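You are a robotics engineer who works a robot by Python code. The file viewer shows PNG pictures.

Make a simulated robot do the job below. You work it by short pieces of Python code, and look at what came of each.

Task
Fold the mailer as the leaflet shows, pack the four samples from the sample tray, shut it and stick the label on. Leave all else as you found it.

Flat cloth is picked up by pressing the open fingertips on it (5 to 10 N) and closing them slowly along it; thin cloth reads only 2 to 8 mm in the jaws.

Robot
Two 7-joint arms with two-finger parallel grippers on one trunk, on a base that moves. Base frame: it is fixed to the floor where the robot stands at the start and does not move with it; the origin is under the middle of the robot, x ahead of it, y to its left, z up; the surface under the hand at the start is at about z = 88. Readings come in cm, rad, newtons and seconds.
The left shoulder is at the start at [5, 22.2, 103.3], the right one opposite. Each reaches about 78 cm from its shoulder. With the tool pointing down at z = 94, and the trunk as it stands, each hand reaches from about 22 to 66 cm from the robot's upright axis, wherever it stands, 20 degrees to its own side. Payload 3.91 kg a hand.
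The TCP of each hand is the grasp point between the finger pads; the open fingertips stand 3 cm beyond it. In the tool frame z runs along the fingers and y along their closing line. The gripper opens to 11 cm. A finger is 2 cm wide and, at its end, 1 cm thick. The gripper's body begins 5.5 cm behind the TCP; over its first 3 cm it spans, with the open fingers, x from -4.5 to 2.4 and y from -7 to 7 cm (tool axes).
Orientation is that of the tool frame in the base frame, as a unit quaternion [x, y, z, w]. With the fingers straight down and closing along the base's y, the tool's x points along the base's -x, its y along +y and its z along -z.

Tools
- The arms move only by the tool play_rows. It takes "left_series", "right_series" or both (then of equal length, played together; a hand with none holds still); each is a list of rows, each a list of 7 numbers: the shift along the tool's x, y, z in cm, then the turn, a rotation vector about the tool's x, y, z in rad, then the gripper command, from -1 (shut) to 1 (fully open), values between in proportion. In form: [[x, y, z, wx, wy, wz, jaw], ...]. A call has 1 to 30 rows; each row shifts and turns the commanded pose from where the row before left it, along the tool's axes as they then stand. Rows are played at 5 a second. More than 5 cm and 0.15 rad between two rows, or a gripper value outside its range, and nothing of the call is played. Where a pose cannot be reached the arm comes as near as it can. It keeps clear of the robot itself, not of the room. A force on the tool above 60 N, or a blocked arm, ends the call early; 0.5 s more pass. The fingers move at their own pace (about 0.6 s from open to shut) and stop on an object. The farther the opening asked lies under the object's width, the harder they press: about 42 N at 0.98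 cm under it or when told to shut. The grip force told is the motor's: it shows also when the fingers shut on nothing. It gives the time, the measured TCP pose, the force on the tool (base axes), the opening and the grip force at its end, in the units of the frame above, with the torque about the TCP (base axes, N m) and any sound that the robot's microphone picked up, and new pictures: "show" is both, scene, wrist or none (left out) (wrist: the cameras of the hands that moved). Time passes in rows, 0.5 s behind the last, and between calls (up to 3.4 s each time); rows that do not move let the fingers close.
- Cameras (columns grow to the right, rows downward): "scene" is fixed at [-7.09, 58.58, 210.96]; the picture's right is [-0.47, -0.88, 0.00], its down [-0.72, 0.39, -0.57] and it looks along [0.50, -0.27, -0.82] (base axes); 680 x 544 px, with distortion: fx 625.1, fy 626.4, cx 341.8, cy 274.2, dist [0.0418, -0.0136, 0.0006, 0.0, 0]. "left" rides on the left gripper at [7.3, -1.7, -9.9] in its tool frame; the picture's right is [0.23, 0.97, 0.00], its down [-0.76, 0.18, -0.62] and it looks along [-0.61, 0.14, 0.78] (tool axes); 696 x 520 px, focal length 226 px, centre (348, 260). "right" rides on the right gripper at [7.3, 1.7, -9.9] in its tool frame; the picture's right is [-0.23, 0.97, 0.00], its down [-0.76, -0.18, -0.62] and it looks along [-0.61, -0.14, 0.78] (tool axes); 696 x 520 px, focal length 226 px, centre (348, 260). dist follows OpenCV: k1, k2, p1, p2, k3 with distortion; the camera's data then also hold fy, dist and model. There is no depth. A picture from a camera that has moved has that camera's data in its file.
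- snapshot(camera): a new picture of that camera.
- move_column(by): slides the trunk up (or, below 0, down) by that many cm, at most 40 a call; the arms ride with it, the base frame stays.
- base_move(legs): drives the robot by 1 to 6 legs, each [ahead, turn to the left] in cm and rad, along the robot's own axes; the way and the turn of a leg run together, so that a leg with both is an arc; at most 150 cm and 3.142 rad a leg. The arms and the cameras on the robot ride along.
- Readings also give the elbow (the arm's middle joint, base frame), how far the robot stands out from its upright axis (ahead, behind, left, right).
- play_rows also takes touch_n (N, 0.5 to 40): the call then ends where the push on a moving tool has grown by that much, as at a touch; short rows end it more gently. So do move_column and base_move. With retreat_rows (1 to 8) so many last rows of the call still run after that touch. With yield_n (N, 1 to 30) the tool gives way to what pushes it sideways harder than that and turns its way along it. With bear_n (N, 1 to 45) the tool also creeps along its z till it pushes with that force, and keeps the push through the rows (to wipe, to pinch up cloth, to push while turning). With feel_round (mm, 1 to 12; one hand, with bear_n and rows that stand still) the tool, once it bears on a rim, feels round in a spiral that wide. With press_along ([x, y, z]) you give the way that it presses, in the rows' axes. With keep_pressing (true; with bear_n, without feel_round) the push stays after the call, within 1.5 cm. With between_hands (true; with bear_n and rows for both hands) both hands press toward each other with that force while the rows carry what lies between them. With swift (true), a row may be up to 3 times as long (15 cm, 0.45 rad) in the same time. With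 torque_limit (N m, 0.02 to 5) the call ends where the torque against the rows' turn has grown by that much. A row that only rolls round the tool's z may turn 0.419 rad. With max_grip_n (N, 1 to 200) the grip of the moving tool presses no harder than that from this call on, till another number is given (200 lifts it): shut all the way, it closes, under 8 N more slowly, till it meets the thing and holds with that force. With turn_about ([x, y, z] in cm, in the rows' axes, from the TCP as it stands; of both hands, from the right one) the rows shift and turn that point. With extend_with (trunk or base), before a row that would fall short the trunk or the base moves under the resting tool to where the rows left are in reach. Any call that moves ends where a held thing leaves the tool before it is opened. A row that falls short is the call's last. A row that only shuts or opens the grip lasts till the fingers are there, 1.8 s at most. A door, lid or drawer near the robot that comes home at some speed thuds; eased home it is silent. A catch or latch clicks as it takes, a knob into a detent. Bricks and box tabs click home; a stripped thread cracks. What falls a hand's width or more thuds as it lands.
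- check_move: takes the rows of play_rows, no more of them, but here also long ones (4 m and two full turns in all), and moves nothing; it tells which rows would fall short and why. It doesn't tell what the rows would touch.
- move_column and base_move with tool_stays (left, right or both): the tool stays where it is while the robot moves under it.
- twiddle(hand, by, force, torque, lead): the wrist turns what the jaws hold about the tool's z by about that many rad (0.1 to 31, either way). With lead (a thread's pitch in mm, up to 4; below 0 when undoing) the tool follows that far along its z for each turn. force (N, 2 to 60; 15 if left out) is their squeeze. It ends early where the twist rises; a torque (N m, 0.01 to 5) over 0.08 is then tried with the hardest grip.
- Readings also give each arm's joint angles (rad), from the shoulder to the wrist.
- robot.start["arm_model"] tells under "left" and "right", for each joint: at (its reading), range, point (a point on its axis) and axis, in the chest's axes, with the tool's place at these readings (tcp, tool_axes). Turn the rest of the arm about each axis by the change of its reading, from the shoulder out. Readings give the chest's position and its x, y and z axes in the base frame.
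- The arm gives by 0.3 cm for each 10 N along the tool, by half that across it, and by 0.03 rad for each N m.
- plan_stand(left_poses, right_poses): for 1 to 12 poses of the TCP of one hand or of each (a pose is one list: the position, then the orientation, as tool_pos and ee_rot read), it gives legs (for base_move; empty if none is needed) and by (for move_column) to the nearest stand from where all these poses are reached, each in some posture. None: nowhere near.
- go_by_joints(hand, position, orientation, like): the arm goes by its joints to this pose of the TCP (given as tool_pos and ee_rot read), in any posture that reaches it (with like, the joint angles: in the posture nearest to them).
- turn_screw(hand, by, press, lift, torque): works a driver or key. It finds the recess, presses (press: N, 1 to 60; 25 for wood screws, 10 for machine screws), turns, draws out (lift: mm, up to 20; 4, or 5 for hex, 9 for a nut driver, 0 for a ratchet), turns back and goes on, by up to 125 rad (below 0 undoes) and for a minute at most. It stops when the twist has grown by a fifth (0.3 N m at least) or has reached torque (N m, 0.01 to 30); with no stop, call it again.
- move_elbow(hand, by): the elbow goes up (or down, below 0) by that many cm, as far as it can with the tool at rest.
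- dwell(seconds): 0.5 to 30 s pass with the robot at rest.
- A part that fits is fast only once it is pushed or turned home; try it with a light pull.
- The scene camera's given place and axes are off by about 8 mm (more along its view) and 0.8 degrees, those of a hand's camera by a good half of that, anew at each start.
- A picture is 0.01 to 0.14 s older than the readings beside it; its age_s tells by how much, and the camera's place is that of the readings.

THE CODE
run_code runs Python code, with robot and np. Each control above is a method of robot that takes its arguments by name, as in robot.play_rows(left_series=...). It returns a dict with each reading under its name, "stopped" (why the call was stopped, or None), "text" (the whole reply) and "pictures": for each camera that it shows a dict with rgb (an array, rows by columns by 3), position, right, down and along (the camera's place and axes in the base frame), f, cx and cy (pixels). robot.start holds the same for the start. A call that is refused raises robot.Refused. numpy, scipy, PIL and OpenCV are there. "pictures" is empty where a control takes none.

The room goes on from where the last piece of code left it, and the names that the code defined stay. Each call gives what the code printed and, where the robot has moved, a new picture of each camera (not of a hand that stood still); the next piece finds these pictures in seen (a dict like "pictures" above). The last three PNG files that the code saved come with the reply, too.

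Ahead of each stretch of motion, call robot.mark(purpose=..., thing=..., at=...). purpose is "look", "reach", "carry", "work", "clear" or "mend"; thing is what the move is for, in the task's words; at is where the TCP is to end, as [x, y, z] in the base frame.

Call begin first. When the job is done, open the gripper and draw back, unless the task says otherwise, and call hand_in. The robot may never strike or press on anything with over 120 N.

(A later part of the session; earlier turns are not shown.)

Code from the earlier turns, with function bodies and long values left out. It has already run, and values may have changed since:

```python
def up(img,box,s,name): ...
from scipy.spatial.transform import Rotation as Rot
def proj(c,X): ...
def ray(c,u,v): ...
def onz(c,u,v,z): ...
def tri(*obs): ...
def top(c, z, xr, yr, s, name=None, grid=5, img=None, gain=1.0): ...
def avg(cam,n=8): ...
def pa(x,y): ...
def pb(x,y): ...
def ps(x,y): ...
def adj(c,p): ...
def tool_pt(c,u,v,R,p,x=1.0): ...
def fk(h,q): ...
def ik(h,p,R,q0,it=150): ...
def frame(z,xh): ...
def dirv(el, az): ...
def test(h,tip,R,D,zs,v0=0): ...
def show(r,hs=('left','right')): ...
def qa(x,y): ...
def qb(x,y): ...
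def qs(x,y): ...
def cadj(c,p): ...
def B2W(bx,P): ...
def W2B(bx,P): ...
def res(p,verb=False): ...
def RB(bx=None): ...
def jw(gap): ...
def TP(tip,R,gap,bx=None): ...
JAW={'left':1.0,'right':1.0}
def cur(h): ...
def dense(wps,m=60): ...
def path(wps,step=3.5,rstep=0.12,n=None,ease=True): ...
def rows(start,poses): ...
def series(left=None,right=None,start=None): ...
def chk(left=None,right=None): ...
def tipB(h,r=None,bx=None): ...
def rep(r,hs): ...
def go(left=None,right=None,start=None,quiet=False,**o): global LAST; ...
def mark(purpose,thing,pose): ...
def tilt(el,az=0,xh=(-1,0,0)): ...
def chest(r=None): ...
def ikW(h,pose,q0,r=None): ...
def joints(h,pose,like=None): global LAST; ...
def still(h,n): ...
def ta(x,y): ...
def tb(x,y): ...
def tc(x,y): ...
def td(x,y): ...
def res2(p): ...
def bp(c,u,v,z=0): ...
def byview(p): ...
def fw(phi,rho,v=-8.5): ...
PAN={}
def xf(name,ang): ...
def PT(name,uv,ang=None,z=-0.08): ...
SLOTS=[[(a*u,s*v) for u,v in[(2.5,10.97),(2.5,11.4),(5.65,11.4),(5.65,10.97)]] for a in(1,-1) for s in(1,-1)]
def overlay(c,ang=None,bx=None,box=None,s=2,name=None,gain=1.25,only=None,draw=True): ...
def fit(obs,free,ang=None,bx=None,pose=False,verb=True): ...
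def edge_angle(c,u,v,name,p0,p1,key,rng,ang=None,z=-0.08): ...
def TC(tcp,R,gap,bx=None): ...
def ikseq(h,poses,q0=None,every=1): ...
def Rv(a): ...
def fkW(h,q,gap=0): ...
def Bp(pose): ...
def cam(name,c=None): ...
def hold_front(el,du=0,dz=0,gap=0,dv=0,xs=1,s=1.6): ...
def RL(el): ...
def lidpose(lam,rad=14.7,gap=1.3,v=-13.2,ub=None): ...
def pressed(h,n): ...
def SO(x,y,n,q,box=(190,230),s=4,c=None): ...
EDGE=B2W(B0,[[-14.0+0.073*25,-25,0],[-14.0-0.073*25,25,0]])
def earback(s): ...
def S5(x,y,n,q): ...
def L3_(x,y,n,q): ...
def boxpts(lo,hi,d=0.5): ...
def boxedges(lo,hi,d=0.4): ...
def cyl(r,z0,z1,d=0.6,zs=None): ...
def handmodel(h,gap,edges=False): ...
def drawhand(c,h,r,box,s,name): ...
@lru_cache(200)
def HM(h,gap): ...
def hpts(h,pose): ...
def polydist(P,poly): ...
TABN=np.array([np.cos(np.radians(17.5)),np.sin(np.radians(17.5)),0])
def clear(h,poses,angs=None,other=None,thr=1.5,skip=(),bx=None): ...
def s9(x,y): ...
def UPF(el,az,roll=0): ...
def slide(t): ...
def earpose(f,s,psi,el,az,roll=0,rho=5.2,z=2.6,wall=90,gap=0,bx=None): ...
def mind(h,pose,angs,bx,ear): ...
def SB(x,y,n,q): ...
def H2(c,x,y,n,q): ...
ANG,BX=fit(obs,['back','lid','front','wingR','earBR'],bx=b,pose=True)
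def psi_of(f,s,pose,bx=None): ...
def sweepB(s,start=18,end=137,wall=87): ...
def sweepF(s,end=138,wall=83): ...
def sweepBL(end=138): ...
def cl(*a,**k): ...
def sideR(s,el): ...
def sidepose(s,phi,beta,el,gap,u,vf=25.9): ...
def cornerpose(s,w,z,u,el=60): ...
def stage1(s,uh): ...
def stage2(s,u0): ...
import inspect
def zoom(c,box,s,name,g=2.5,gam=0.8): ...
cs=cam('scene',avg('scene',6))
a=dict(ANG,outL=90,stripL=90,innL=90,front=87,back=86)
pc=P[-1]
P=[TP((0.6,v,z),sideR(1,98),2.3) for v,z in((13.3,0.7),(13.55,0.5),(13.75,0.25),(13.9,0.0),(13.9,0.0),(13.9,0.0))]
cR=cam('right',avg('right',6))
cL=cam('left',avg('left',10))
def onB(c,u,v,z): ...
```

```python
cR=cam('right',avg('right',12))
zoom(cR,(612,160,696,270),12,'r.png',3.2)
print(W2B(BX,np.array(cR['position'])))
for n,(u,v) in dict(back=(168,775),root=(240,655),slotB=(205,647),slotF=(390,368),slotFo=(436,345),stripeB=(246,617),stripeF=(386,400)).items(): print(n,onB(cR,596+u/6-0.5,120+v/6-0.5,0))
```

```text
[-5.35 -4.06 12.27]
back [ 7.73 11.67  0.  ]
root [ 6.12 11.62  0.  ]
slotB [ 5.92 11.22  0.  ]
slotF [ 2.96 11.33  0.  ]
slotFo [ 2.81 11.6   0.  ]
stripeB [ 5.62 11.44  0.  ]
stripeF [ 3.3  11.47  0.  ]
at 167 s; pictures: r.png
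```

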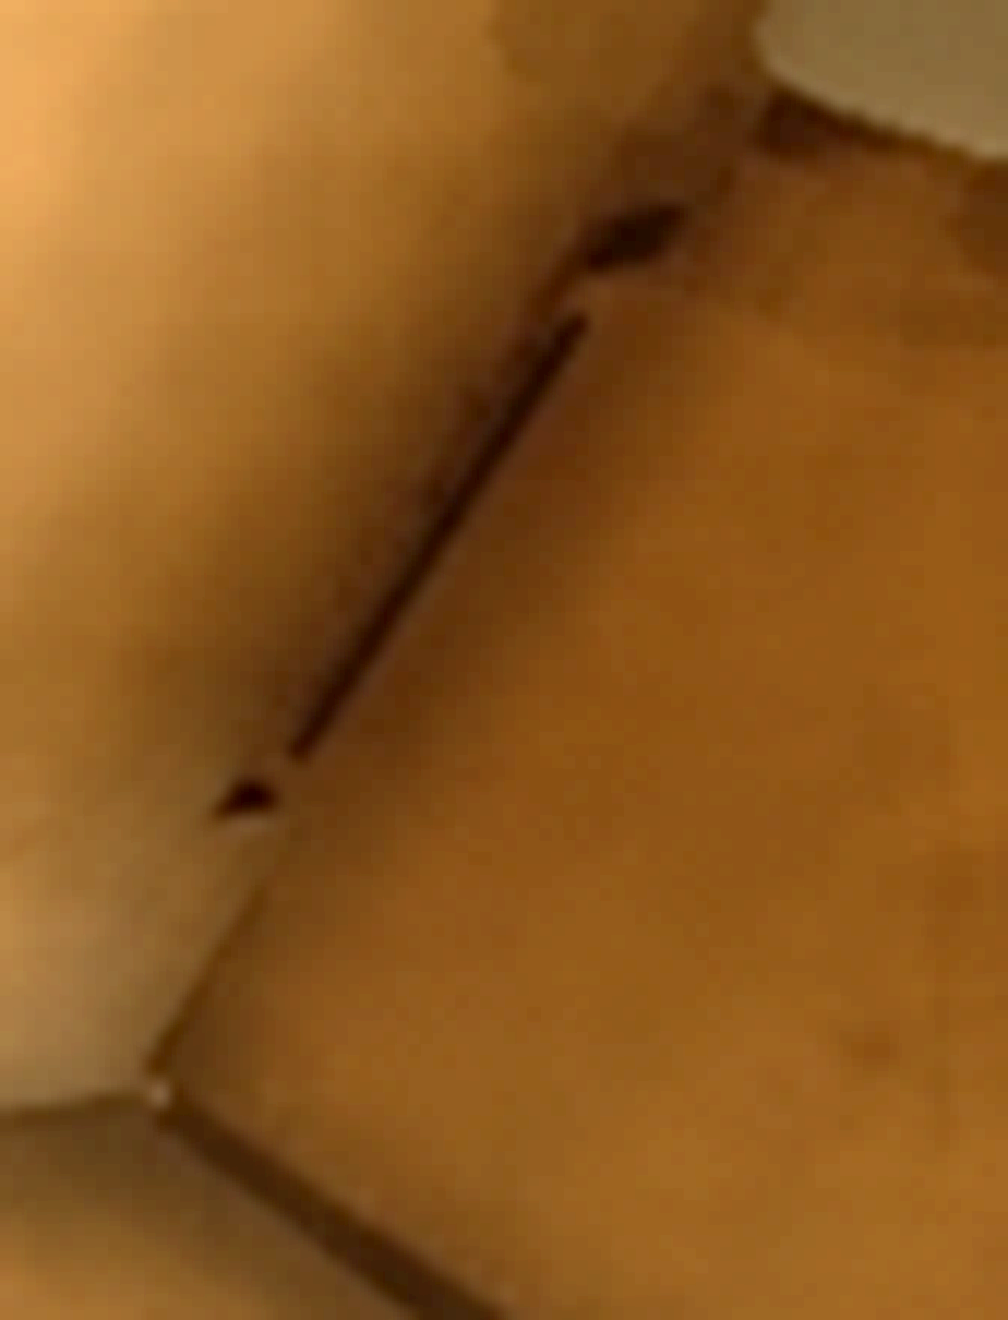

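```python
p_,Rr0,_=cur('left')
for uv in ((170,279),(340,304),(515,331),(112,345),(555,392)):
    d=Rr0.T@ray(cL,*uv); o=Rr0.T@(np.array(cL['position'])-p_)
    print(uv,[np.round(o+d*(x-o[0])/d[0],2) for x in (2.4,2.0,1.5)])
BX0=BX.copy(); BX[:2]+= (RB()@np.array([0.33,0.33,0]))[:2]
ANG.update(front=84.5,back=85,outL=90,stripL=90,innL=90)
def seatR(s,pitch,roll):
    return Rot.from_rotvec([0,-np.radians(pitch),0]).as_matrix()@sideR(s,90+roll)
print(seatR(1,25,5)); print(tipB('left'),tipB('right'))
```

```text
(170, 279) [array([ 2.4 , -5.27, -5.91]), array([ 2.  , -5.56, -5.57]), array([ 1.5 , -5.92, -5.14])]
(340, 304) [array([ 2.4 , -0.7 , -5.85]), array([ 2.  , -0.62, -5.5 ]), array([ 1.5 , -0.53, -5.07])]
(515, 331) [array([ 2.4 ,  5.24, -5.82]), array([ 2.  ,  5.78, -5.47]), array([ 1.5 ,  6.46, -5.03])]
(112, 345) [array([ 2.4 , -5.25, -7.81]), array([ 2.  , -5.53, -7.61]), array([ 1.5 , -5.89, -7.37])]
(555, 392) [array([ 2.4 ,  5.23, -7.69]), array([ 2.  ,  5.77, -7.49]), array([ 1.5 ,  6.45, -7.24])]
[[-0.91 -0.04  0.42]
 [ 0.    1.    0.09]
 [-0.42  0.08 -0.9 ]]
[ 0.36 12.4   0.89] [ 1.52 -6.36 -0.19]
at 167 s; pictures: none, as the robot has not moved
```

```python
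def seatpose(s,u,z,vface,pitch=30,roll=5,gap=1.7):
    R=seatR(s,pitch,roll) if s>0 else Rot.from_rotvec([0,-np.radians(pitch),0]).as_matrix()@sideR(s,90+roll)
    return TP((u,s*(vface+gap/2),z),R,gap)
print(Bp(seatpose(1,3,1,11.1))[1])
for u in (0,1,2,3,4,5):
    print(u,end=' '); clear('left',[seatpose(1,u,0.9,11.1)],thr=1.5)
```

```text
[[-0.87 -0.04  0.5 ]
 [-0.    1.    0.09]
 [-0.5   0.08 -0.86]]
0 left clearance (cm,row): {'finger-innL': (-0.1, 0), 'body-stripL': (-0.1, 0), 'body-earFL': (0.0, 0), 'body-outL': (-0.0, 0), 'body-innL': (0.0, 0), 'finger-outL': (0.1, 0), 'finger-stripL': (0.1, 0), 'finger-base': (0.2, 0), 'finger-earFL': (0.3, 0), 'finger-table': (0.5, 0), 'finger-earBL': (0.5, 0), 'knuckle-outL': (0.5, 0), 'knuckle-stripL': (0.5, 0), 'knuckle-earFL': (0.8, 0), 'knuckle-innL': (0.8, 0)}
1 left clearance (cm,row): {'finger-innL': (-0.1, 0), 'body-stripL': (-0.1, 0), 'body-earFL': (0.0, 0), 'body-outL': (-0.0, 0), 'body-innL': (0.0, 0), 'finger-outL': (0.1, 0), 'finger-stripL': (0.1, 0), 'finger-base': (0.2, 0), 'finger-earFL': (0.4, 0), 'finger-table': (0.5, 0), 'finger-earBL': (0.5, 0), 'knuckle-outL': (0.5, 0), 'knuckle-stripL': (0.5, 0), 'knuckle-earFL': (0.8, 0), 'knuckle-innL': (0.8, 0)}
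2 left clearance (cm,row): {'finger-innL': (-0.1, 0), 'body-stripL': (-0.1, 0), 'body-earFL': (0.0, 0), 'body-outL': (-0.0, 0), 'body-innL': (0.0, 0), 'finger-outL': (0.1, 0), 'finger-stripL': (0.1, 0), 'finger-base': (0.2, 0), 'finger-earFL': (0.4, 0), 'finger-earBL': (0.4, 0), 'finger-table': (0.5, 0), 'knuckle-outL': (0.5, 0), 'knuckle-stripL': (0.5, 0), 'knuckle-earFL': (0.8, 0), 'knuckle-innL': (0.8, 0)}
3 left clearance (cm,row): {'finger-innL': (-0.1, 0), 'body-stripL': (-0.1, 0), 'body-earFL': (0.0, 0), 'body-outL': (-0.0, 0), 'body-innL': (0.0, 0), 'finger-outL': (0.1, 0), 'finger-stripL': (0.1, 0), 'finger-base': (0.2, 0), 'finger-earBL': (0.3, 0), 'finger-earFL': (0.4, 0), 'finger-table': (0.5, 0), 'knuckle-outL': (0.5, 0), 'knuckle-stripL': (0.5, 0), 'knuckle-innL': (0.8, 0), 'camera-front': (0.8, 0), 'knuckle-earFL': (0.9, 0)}
4 left clearance (cm,row): {'finger-innL': (-0.1, 0), 'body-stripL': (-0.1, 0), 'body-outL': (-0.0, 0), 'body-innL': (0.0, 0), 'camera-front': (-0.0, 0), 'finger-outL': (0.1, 0), 'finger-stripL': (0.1, 0), 'finger-base': (0.2, 0), 'finger-earBL': (0.2, 0), 'body-earFL': (0.3, 0), 'finger-table': (0.5, 0), 'knuckle-outL': (0.5, 0), 'knuckle-stripL': (0.5, 0), 'knuckle-innL': (0.8, 0), 'finger-earFL': (0.9, 0), 'knuckle-earFL': (1.1, 0), 'camera-earFL': (1.1, 0), 'knuckle-earBL': (1.3, 0), 'camera-stripL': (1.5, 0), 'camera-innL': (1.5, 0)}
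5 left clearance (cm,row): {'finger-innL': (-0.1, 0), 'body-stripL': (-0.1, 0), 'camera-front': (-0.1, 0), 'body-outL': (-0.0, 0), 'body-innL': (0.0, 0), 'finger-outL': (0.1, 0), 'finger-stripL': (0.1, 0), 'finger-base': (0.2, 0), 'finger-earBL': (0.2, 0), 'finger-table': (0.5, 0), 'knuckle-outL': (0.5, 0), 'knuckle-stripL': (0.5, 0), 'body-earFL': (0.6, 0), 'camera-stripL': (0.6, 0), 'camera-innL': (0.6, 0), 'knuckle-innL': (0.8, 0), 'knuckle-earBL': (0.9, 0), 'camera-earFL': (0.9, 0), 'camera-outL': (1.1, 0), 'rod-front': (1.4, 0)}
at 167 s; pictures: none, as the robot has not moved
```

```python
pc=P[-1]
W=[pc,seatpose(1,0.5,1.3,11.4,pitch=3,roll=7,gap=2.1),seatpose(1,1.6,2.0,11.3,pitch=20,roll=5.5,gap=1.8),seatpose(1,2.6,2.3,11.3,pitch=34,roll=5)]
P=path(W,step=1.0,rstep=0.11)
o=cl('left',P+[seatpose(1,2.6,1.3,11.1,pitch=34),seatpose(1,2.6,1.0,11.1,pitch=31)],thr=1.5); print({k:v for k,v in o.items() if k[0] in('camera','rod','wrist','joint') or k[1] in('hand','front','back')})
kw=series(P,None,{'left':pc}); r=robot.check_move(**kw); print(len(P),r['text'][:300])
if 'every row' in r['text']:
    mark('mend',"mailer's left wall",P[-1])
    r=go(left=P,start={'left':pc})
    cL=cam('left',avg('left',6)); cR=cam('right',avg('right',6))
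    zoom(cR,(596,120,696,320),6,'r.png',3)
    zoom(cL,(200,0,560,340),4,'l.png',1.8)
```

```text
{('camera', 'front'): (1.2, 10)}
9 every row is in reach
t 167.8 stopped: stopped in row 3 (right hand): the force on the tool passed its limit at 83 N (the readings are from after the stop); the commanded pose is now the measured one
  left tipB [ 0.62 12.33  0.7 ] z [ 0.01  0.1  -0.99] x [-1.    0.   -0.01] F_B [-0.21  0.87  0.1 ] gap 2.12 g 0.0 q [ 1.53  0.54 -1.83  1.99  1.41 -1.44  1.5 ]
  extra {"left joints allow a turn about the tool's z of": [4.538, -1.571], 'stops so far': '2, the hardest at 104 N', 'stopped in row 3 (right hand)': 'the force on the tool passed its limit at 83 N (the readings are from after the stop); the commanded pose is now the measured one'}
at 168 s; hardest force stop 83 N; pictures: scene, left, r.png, l.png
```

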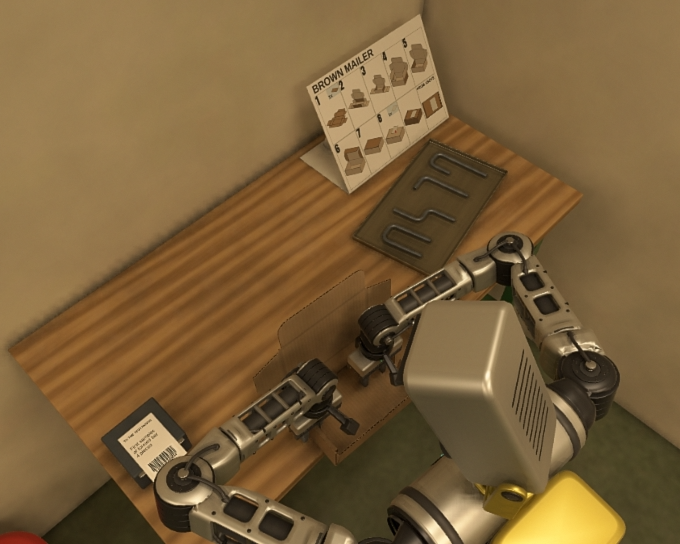

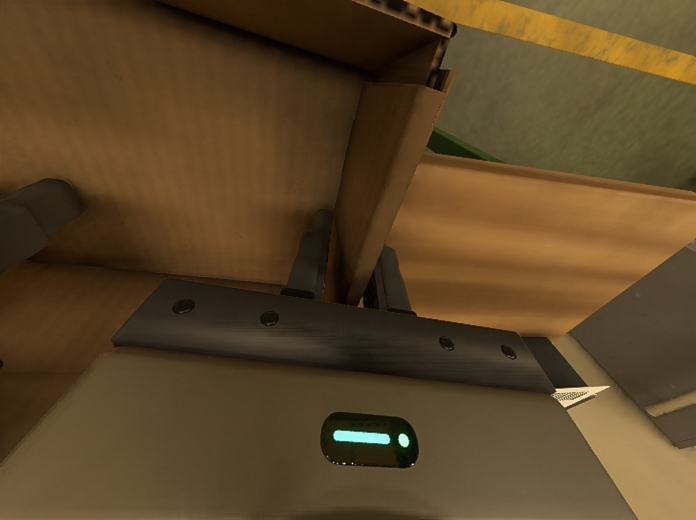

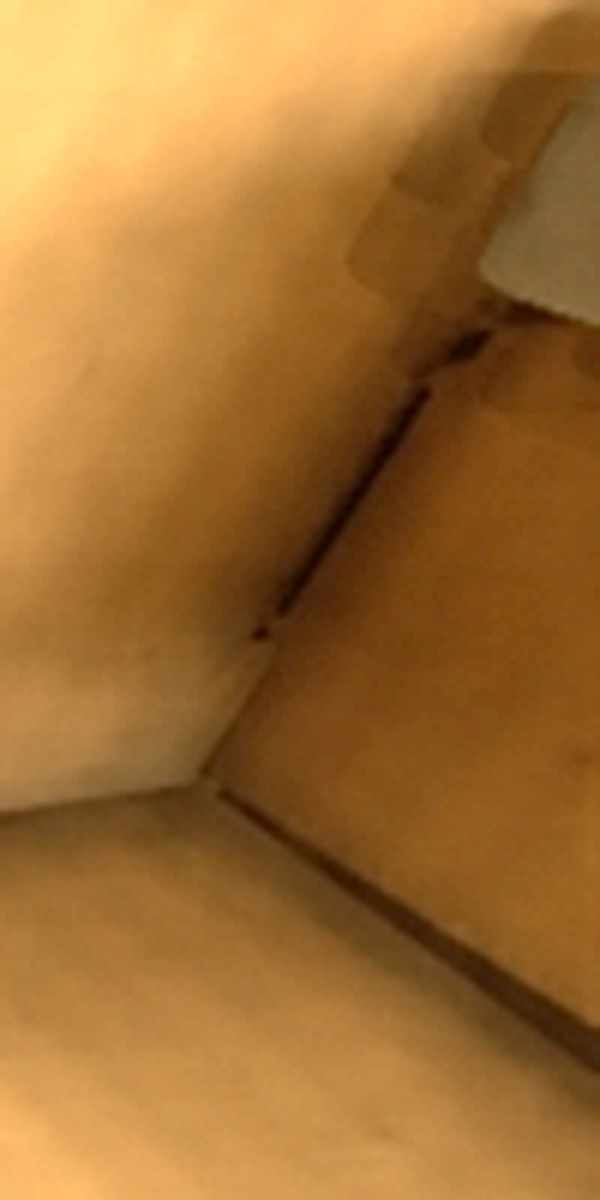

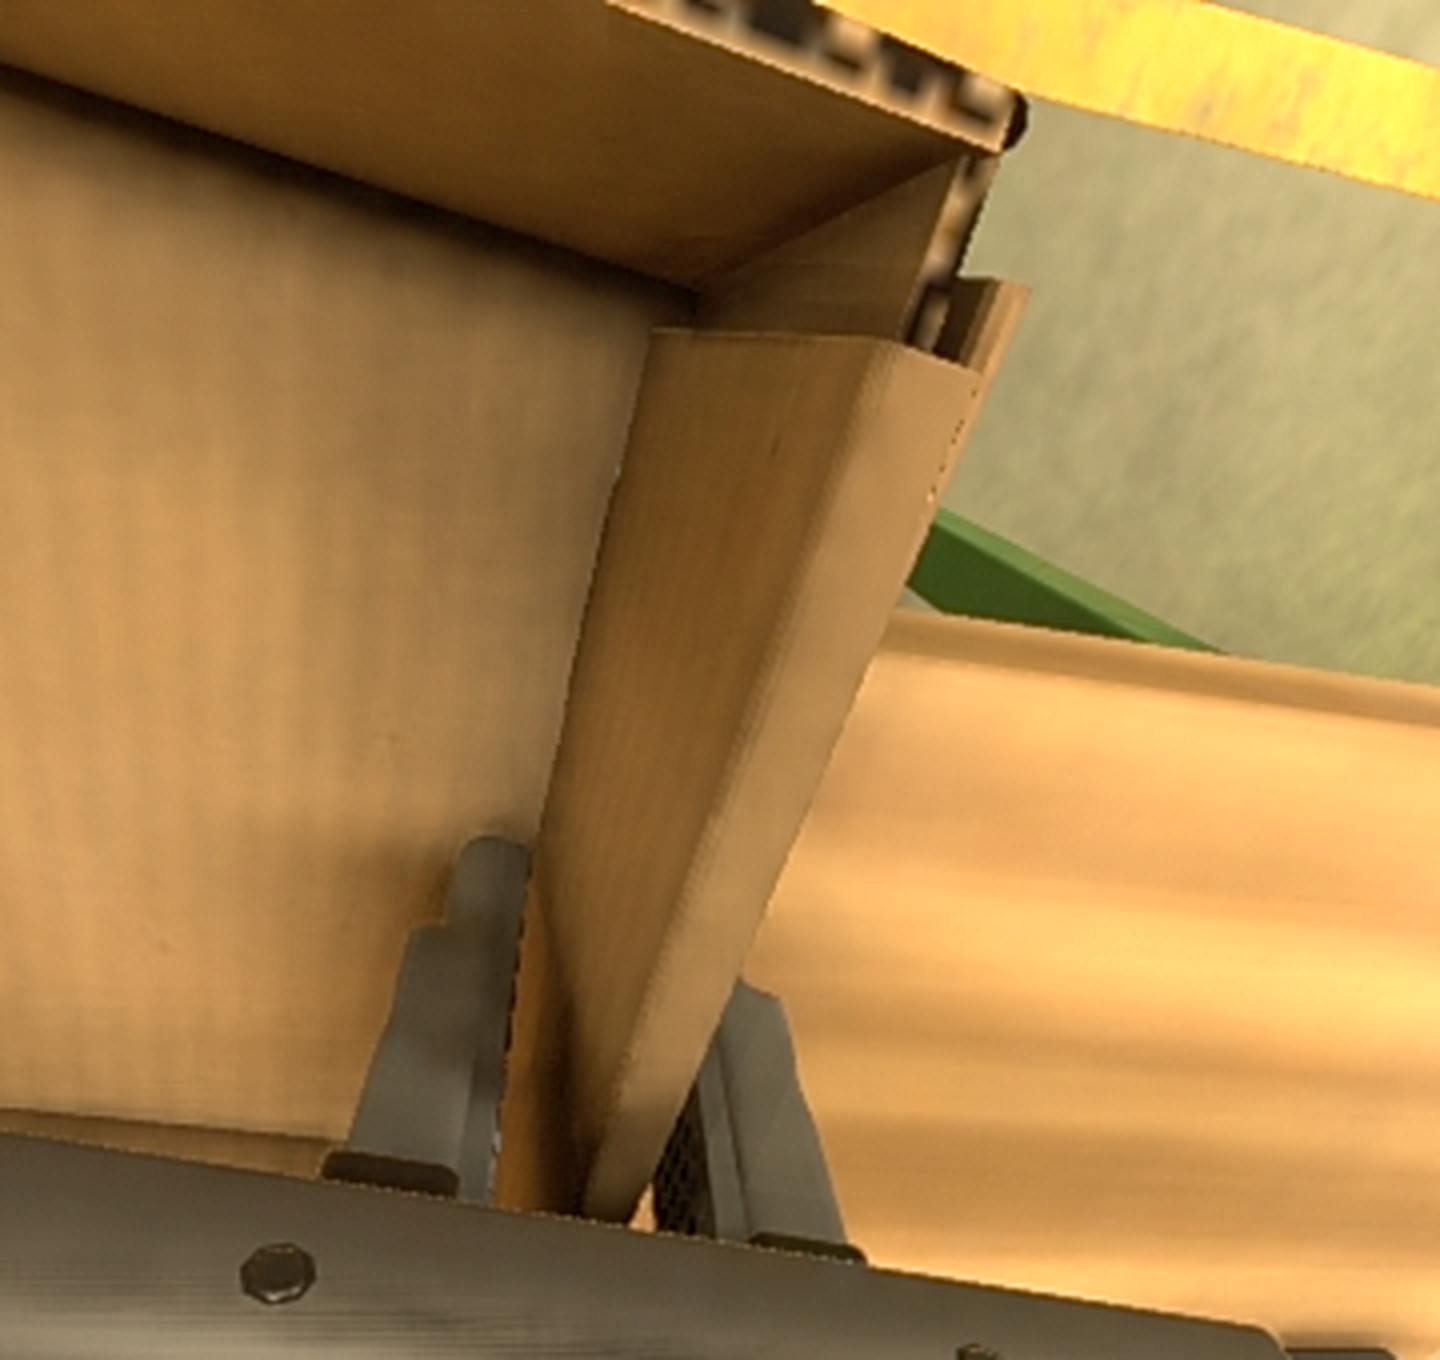

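```python
print(r['text']); rep(r,['left','right'])
print([np.round(x,2).tolist() for x in kw['left_series']])
cs=cam('scene',avg('scene',6)); zoom(cs,(230,200,560,480),4,'s.png',1.5)
overlay(cR,name='r.png',gain=1.6,only=['outL','innL','base','earFR','earBR','back'])
```

```text
time_s: 167.8
left_tool_pos: [35.09, 41.0, 92.12]
left_ee_rot: [-0.114, 0.992, 0.052, 0.001]
left_contact_force: [-0.4, 0.8, 0.1]
left_ft_torque: [0.0, -0.02, -0.01]
left_finger_gap: 2.12
left_gripper_force: 0.0
left_joint angles: [1.532, 0.536, -1.826, 1.99, 1.407, -1.436, 1.504]
left_elbow: [25.1, 65.04, 118.01]
right_tool_pos: [40.37, 23.49, 91.44]
right_ee_rot: [-0.113, 0.994, 0.0, 0.003]
right_contact_force: [0.8, 0.3, 0.0]
right_ft_torque: [-0.03, 0.0, -0.01]
right_finger_gap: 3.96
right_gripper_force: 0.0
right_joint angles: [1.391, 0.539, -1.682, 1.911, -1.791, 1.435, -1.772]
right_elbow: [39.05, -4.92, 114.74]
left joints allow a turn about the tool's z of: [4.538, -1.571]
trunk travel left (down, up): [-43.9, 4.4]
robot x, y, heading: [1.75, 23.85, 0.199]
stands out: [42.6, 29.3, 42.1, 41.7]
chest position: [1.52, 23.88, 119.57]
chest axes: [[0.9796, 0.201, -0.0002], [-0.201, 0.9796, -0.0001], [0.0002, 0.0002, 1.0]]
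stops so far: 2, the hardest at 104 N
stopped in row 3 (right hand): the force on the tool passed its limit at 83 N (the readings are from after the stop); the commanded pose is now the measured one
t 167.8 stopped: stopped in row 3 (right hand): the force on the tool passed its limit at 83 N (the readings are from after the stop); the commanded pose is now the measured one
  left tipB [ 0.62 12.33  0.7 ] z [ 0.01  0.1  -0.99] x [-1.    0.   -0.01] F_B [-0.21  0.87  0.1 ] gap 2.12 g 0.0 q [ 1.53  0.54 -1.83  1.99  1.41 -1.44  1.5 ]
  right tipB [ 1.73 -6.24  0.  ] z [ 0.01 -0.   -1.  ] x [-1.    0.   -0.01] F_B [0.85 0.11 0.  ] gap 3.96 g 0.0 q [ 1.39  0.54 -1.68  1.91 -1.79  1.44 -1.77]
  extra {"left joints allow a turn about the tool's z of": [4.538, -1.571], 'stops so far': '2, the hardest at 104 N', 'stopped in row 3 (right hand)': 'the force on the tool passed its limit at 83 N (the readings are from after the stop); the commanded pose is now the measured one'}
[[-0.01, -0.19, -0.3, 0.0, -0.01, -0.0, -0.59], [-0.03, -0.4, -0.63, 0.01, -0.02, -0.0, -0.6], [-0.1, -0.32, -0.62, 0.01, -0.06, -0.01, -0.62], [-0.1, -0.05, -0.26, 0.01, -0.1, -0.01, -0.64], [-0.08, -0.03, -0.12, 0.01, -0.1, -0.01, -0.66], [-0.09, -0.02, -0.0, 0.01, -0.1, -0.01, -0.67], [-0.12, -0.02, 0.05, 0.0, -0.1, -0.01, -0.68], [-0.11, -0.01, 0.07, 0.0, -0.08, -0.01, -0.69], [-0.05, -0.0, 0.04, 0.0, -0.04, -0.0, -0.69]]
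at 168 s; pictures: s.png, r.png
```

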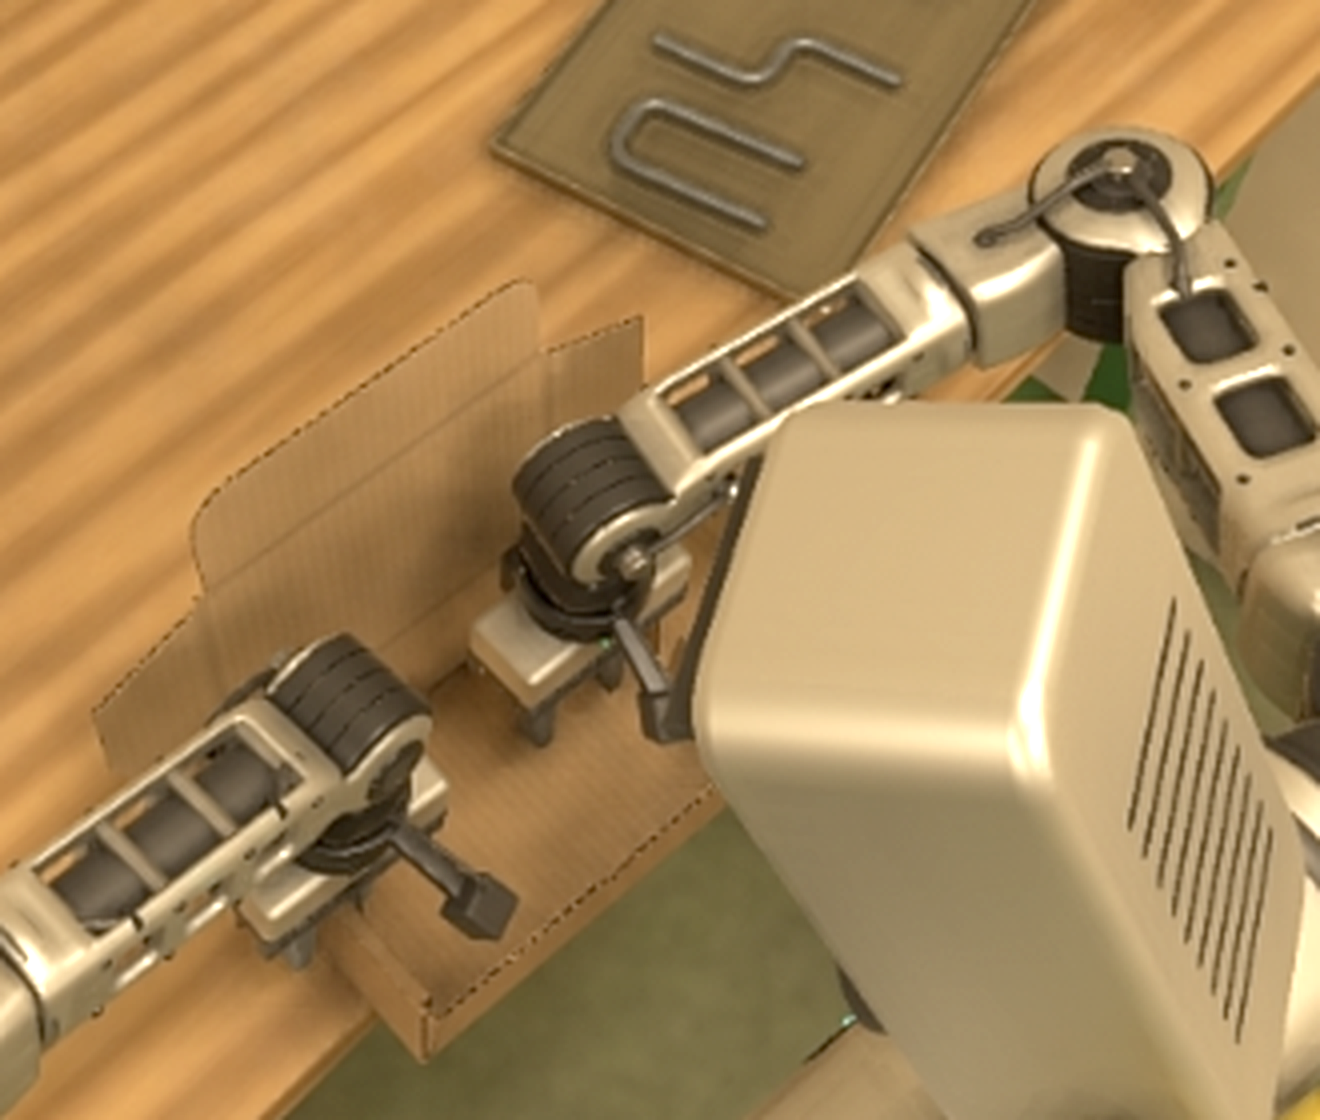

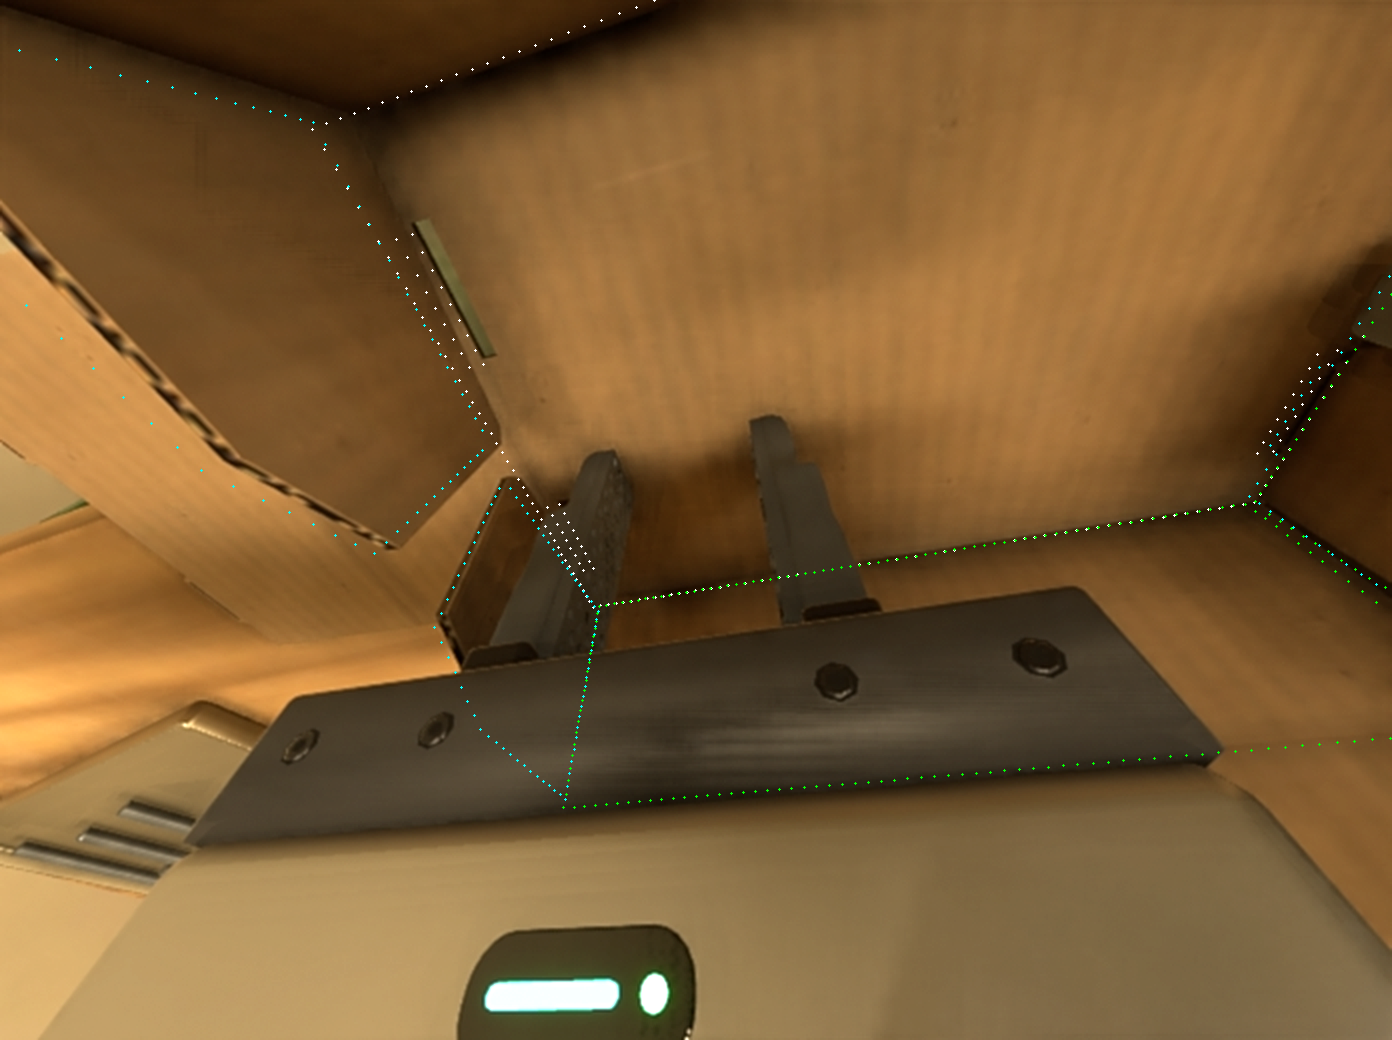

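```python
JAW['left']=jw(2.1)
p_,R0_,_=cur('left')
mark('clear',"mailer's left wall",(p_,))
r=go(left=[(p_,R0_,jw(3.0)),(p_,R0_,jw(3.4))])
cL=cam('left',avg('left',8)); cR=cam('right',avg('right',8))
zoom(cR,(612,160,696,270),10,'r.png',3.2)
zoom(cL,(200,0,560,340),4,'l.png',1.8)
```

```text
t 169.4 stopped: None
  left tipB [ 0.3  12.28  0.85] z [ 0.02  0.1  -0.99] x [-1.    0.   -0.02] F_B [-0.34 -0.13  0.1 ] gap 3.43 g 0.2 q [ 1.53  0.54 -1.82  2.    1.4  -1.44  1.51]
  extra {'left_mean force': [0.16, -0.28, 0.07], 'right_mean force': [0.36, -0.01, -0.12], "left joints allow a turn about the tool's z of": [4.538, -1.571], 'stops so far': '2, the hardest at 104 N'}
at 169 s; pictures: scene, left, r.png, l.png
```

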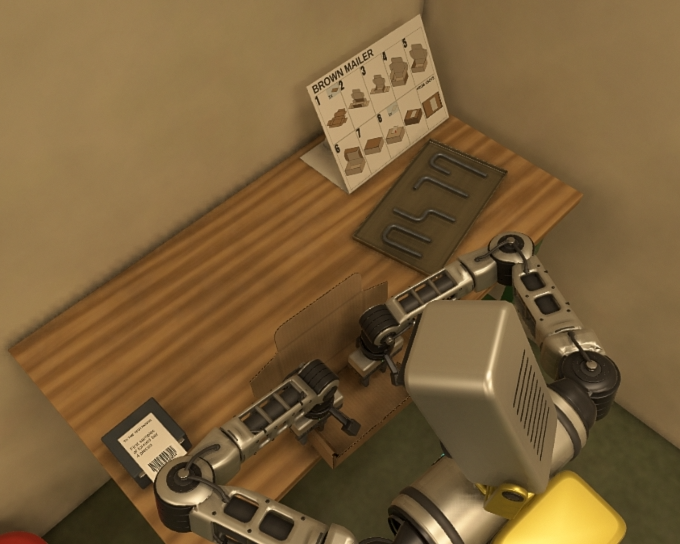

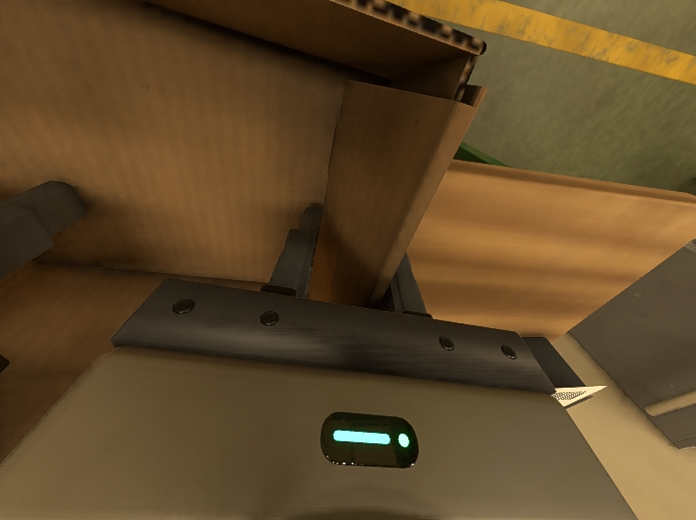

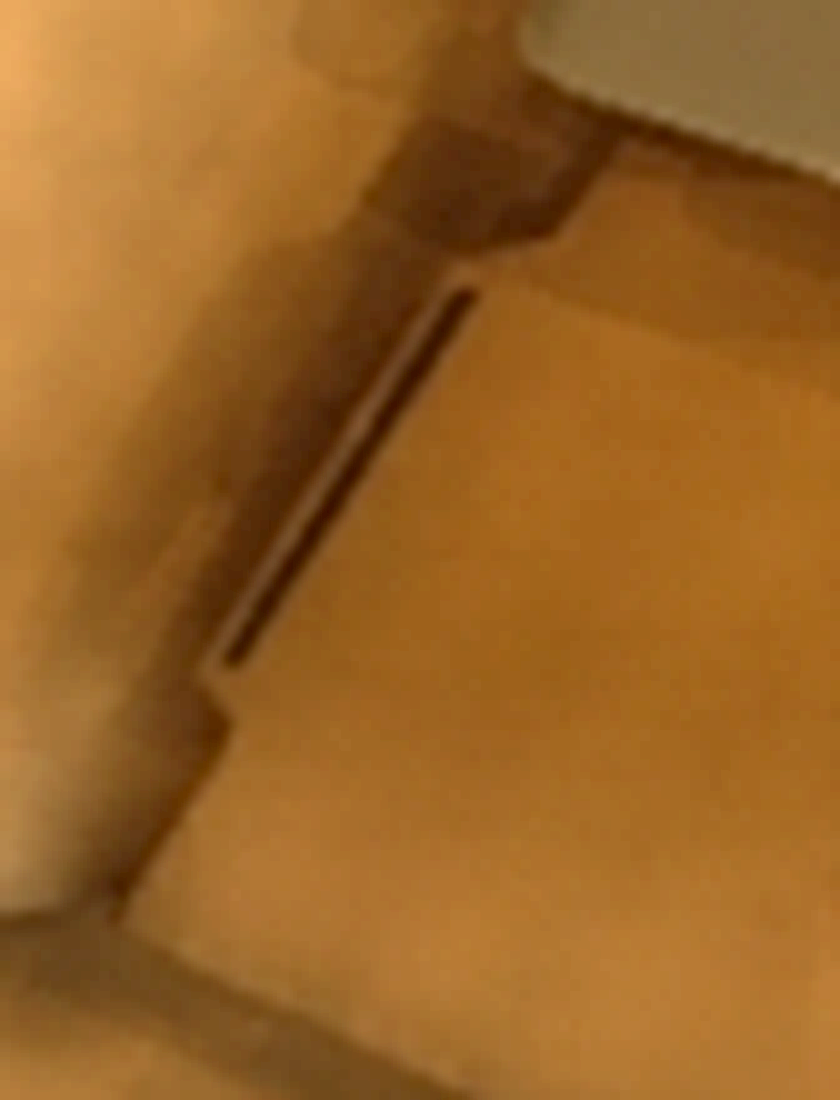

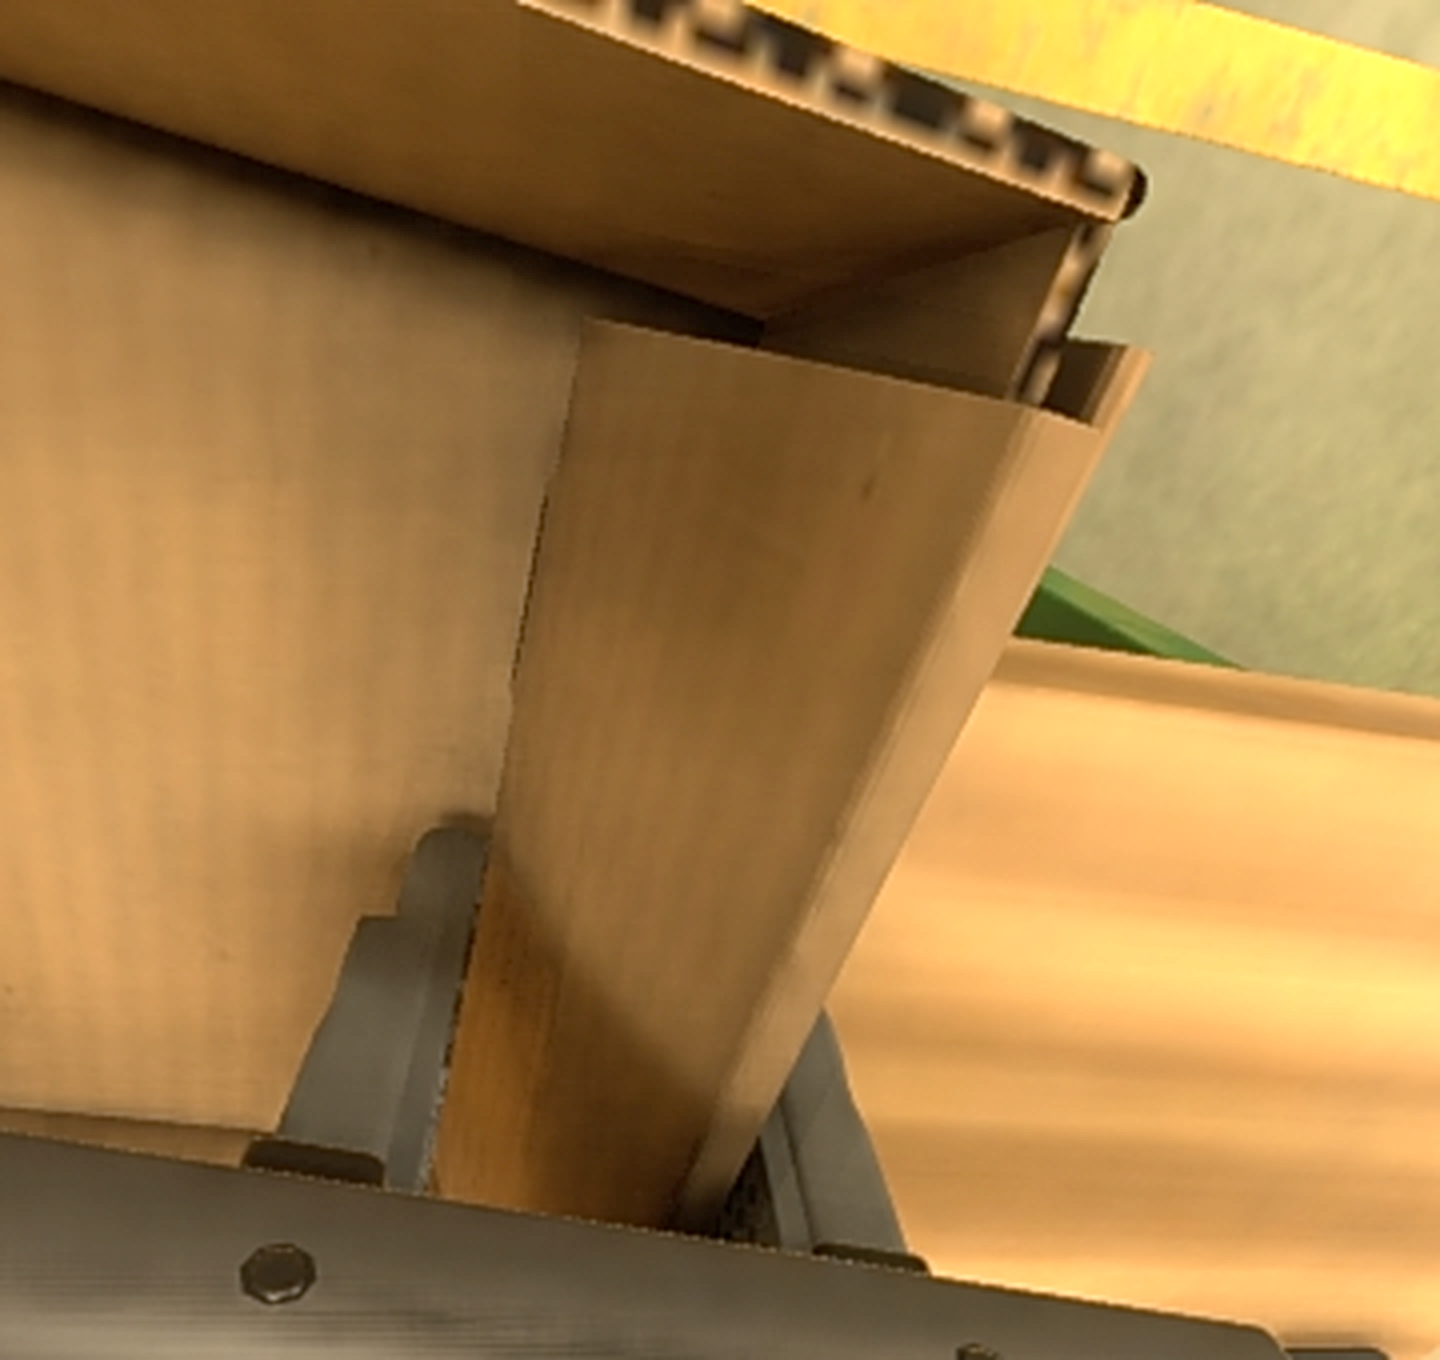

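```python
overlay(cR,name='r.png',gain=1.6,draw=False)
cs=cam('scene',avg('scene',6)); overlay(cs,box=(230,240,460,480),s=5,name='s.png',gain=1.5,only=['lid','tuck','wing','front'])
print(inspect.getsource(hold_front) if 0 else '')
```

```text
at 169 s; pictures: r.png, s.png
```

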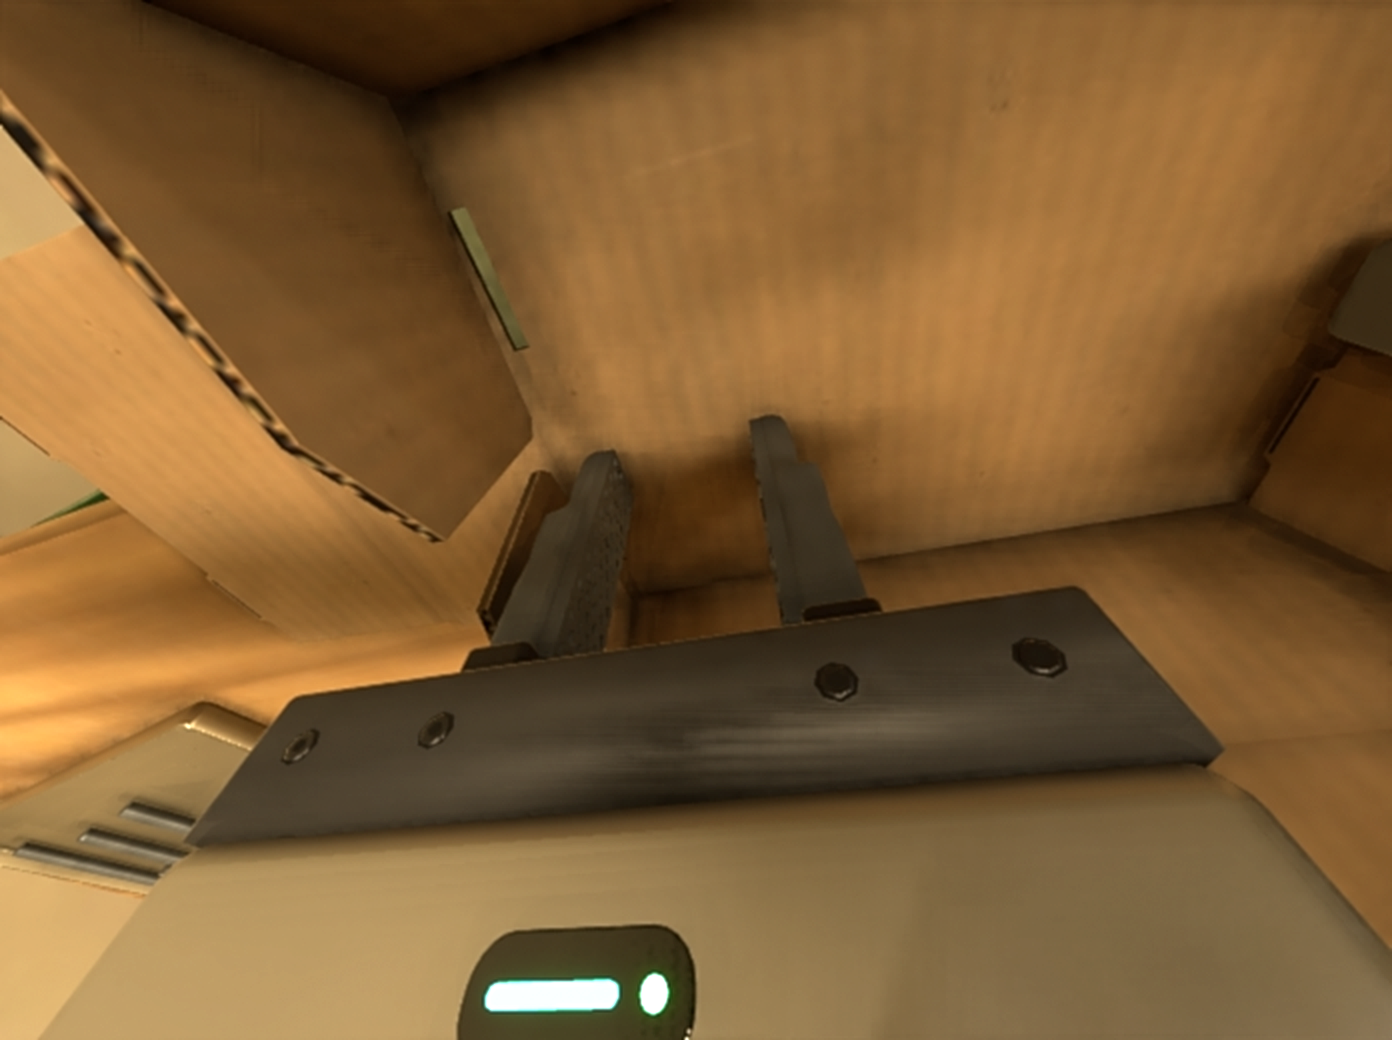

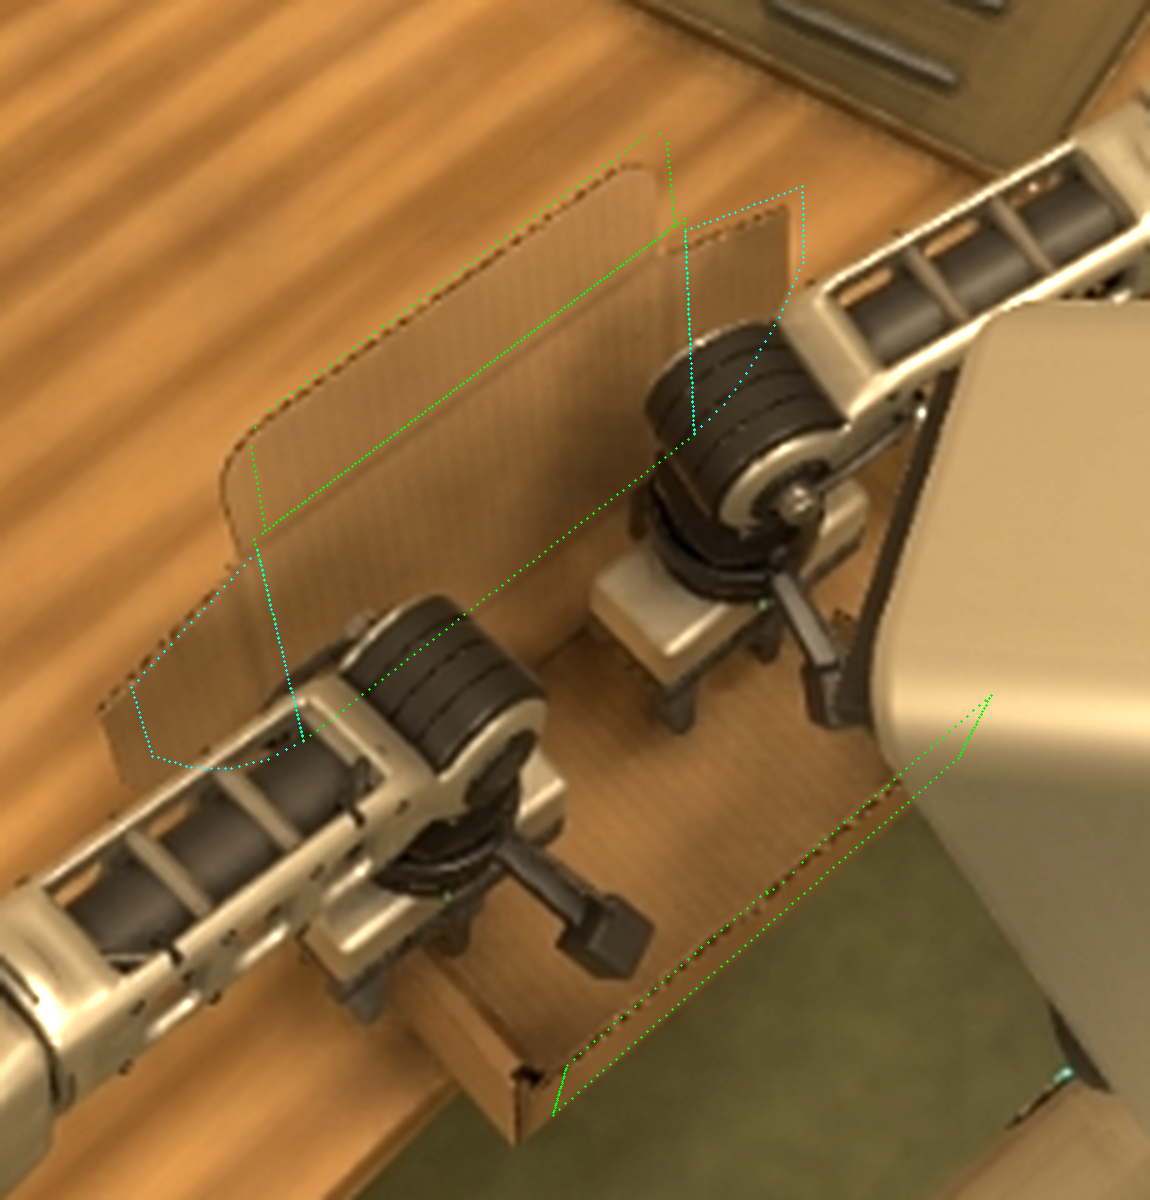

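```python
obs=[(cR,450/2,211/2,'base',(-5.65,-11.4)),(cR,465/2,208/2,'base',(-5.65,-10.97)),(cR,528/2,346/2,'base',(-2.5,-10.97)),(cR,514/2,349/2,'base',(-2.5,-11.4)),
 (cR,400/2,97/2,'base',(-7.5,-11.43)),(cL,200+765/4,318/4,'base',(-7.5,11.43)),(cR,0,417/2,'innR',(-5.3,-27.15)),(cR,260/2,618/2,'innR',(5.3,-27.15)),(cR,297/2,640/2,'innR',(7.05,-26.9))]
a,b=fit(obs[:6]+obs[7:],[],pose=True)
print('shift',W2B(BX,b[:3]))
overlay(cR,a,b,name='r.png',gain=1.6,only=['base','earFR','earBR','back','outR','innR'])
overlay(cL,a,b,name='l.png',gain=1.6,only=['base','front','outL','earFL'])
print('tips',tipB('left',bx=b),tipB('right',bx=b))
def edge_u(v,bx):
    p0=B2W(bx,np.array([0,v,0.])); d=RB(bx)[:,0]; return -((p0-EDGE[0])@TABN)/(d@TABN)
print([round(edge_u(v,b),2) for v in (-27,-22,0,11.5)])
```

```text
{} [36.78 30.41 88.44  0.21] deg 12.13 res [[0.1, 0.1], [1.1, -0.9], [0.6, -0.4], [0.3, -0.1], [-0.8, 3.6], [-1.3, -0.3], [0.2, -2.5], [-0.2, -1.5]]
shift [-0.21  1.32  0.  ]
tips [ 0.3  10.96  0.85] [ 2.03 -7.55 -0.12]
[np.float64(0.21), np.float64(-0.26), np.float64(-2.33), np.float64(-3.41)]
at 169 s; pictures: r.png, l.png
```

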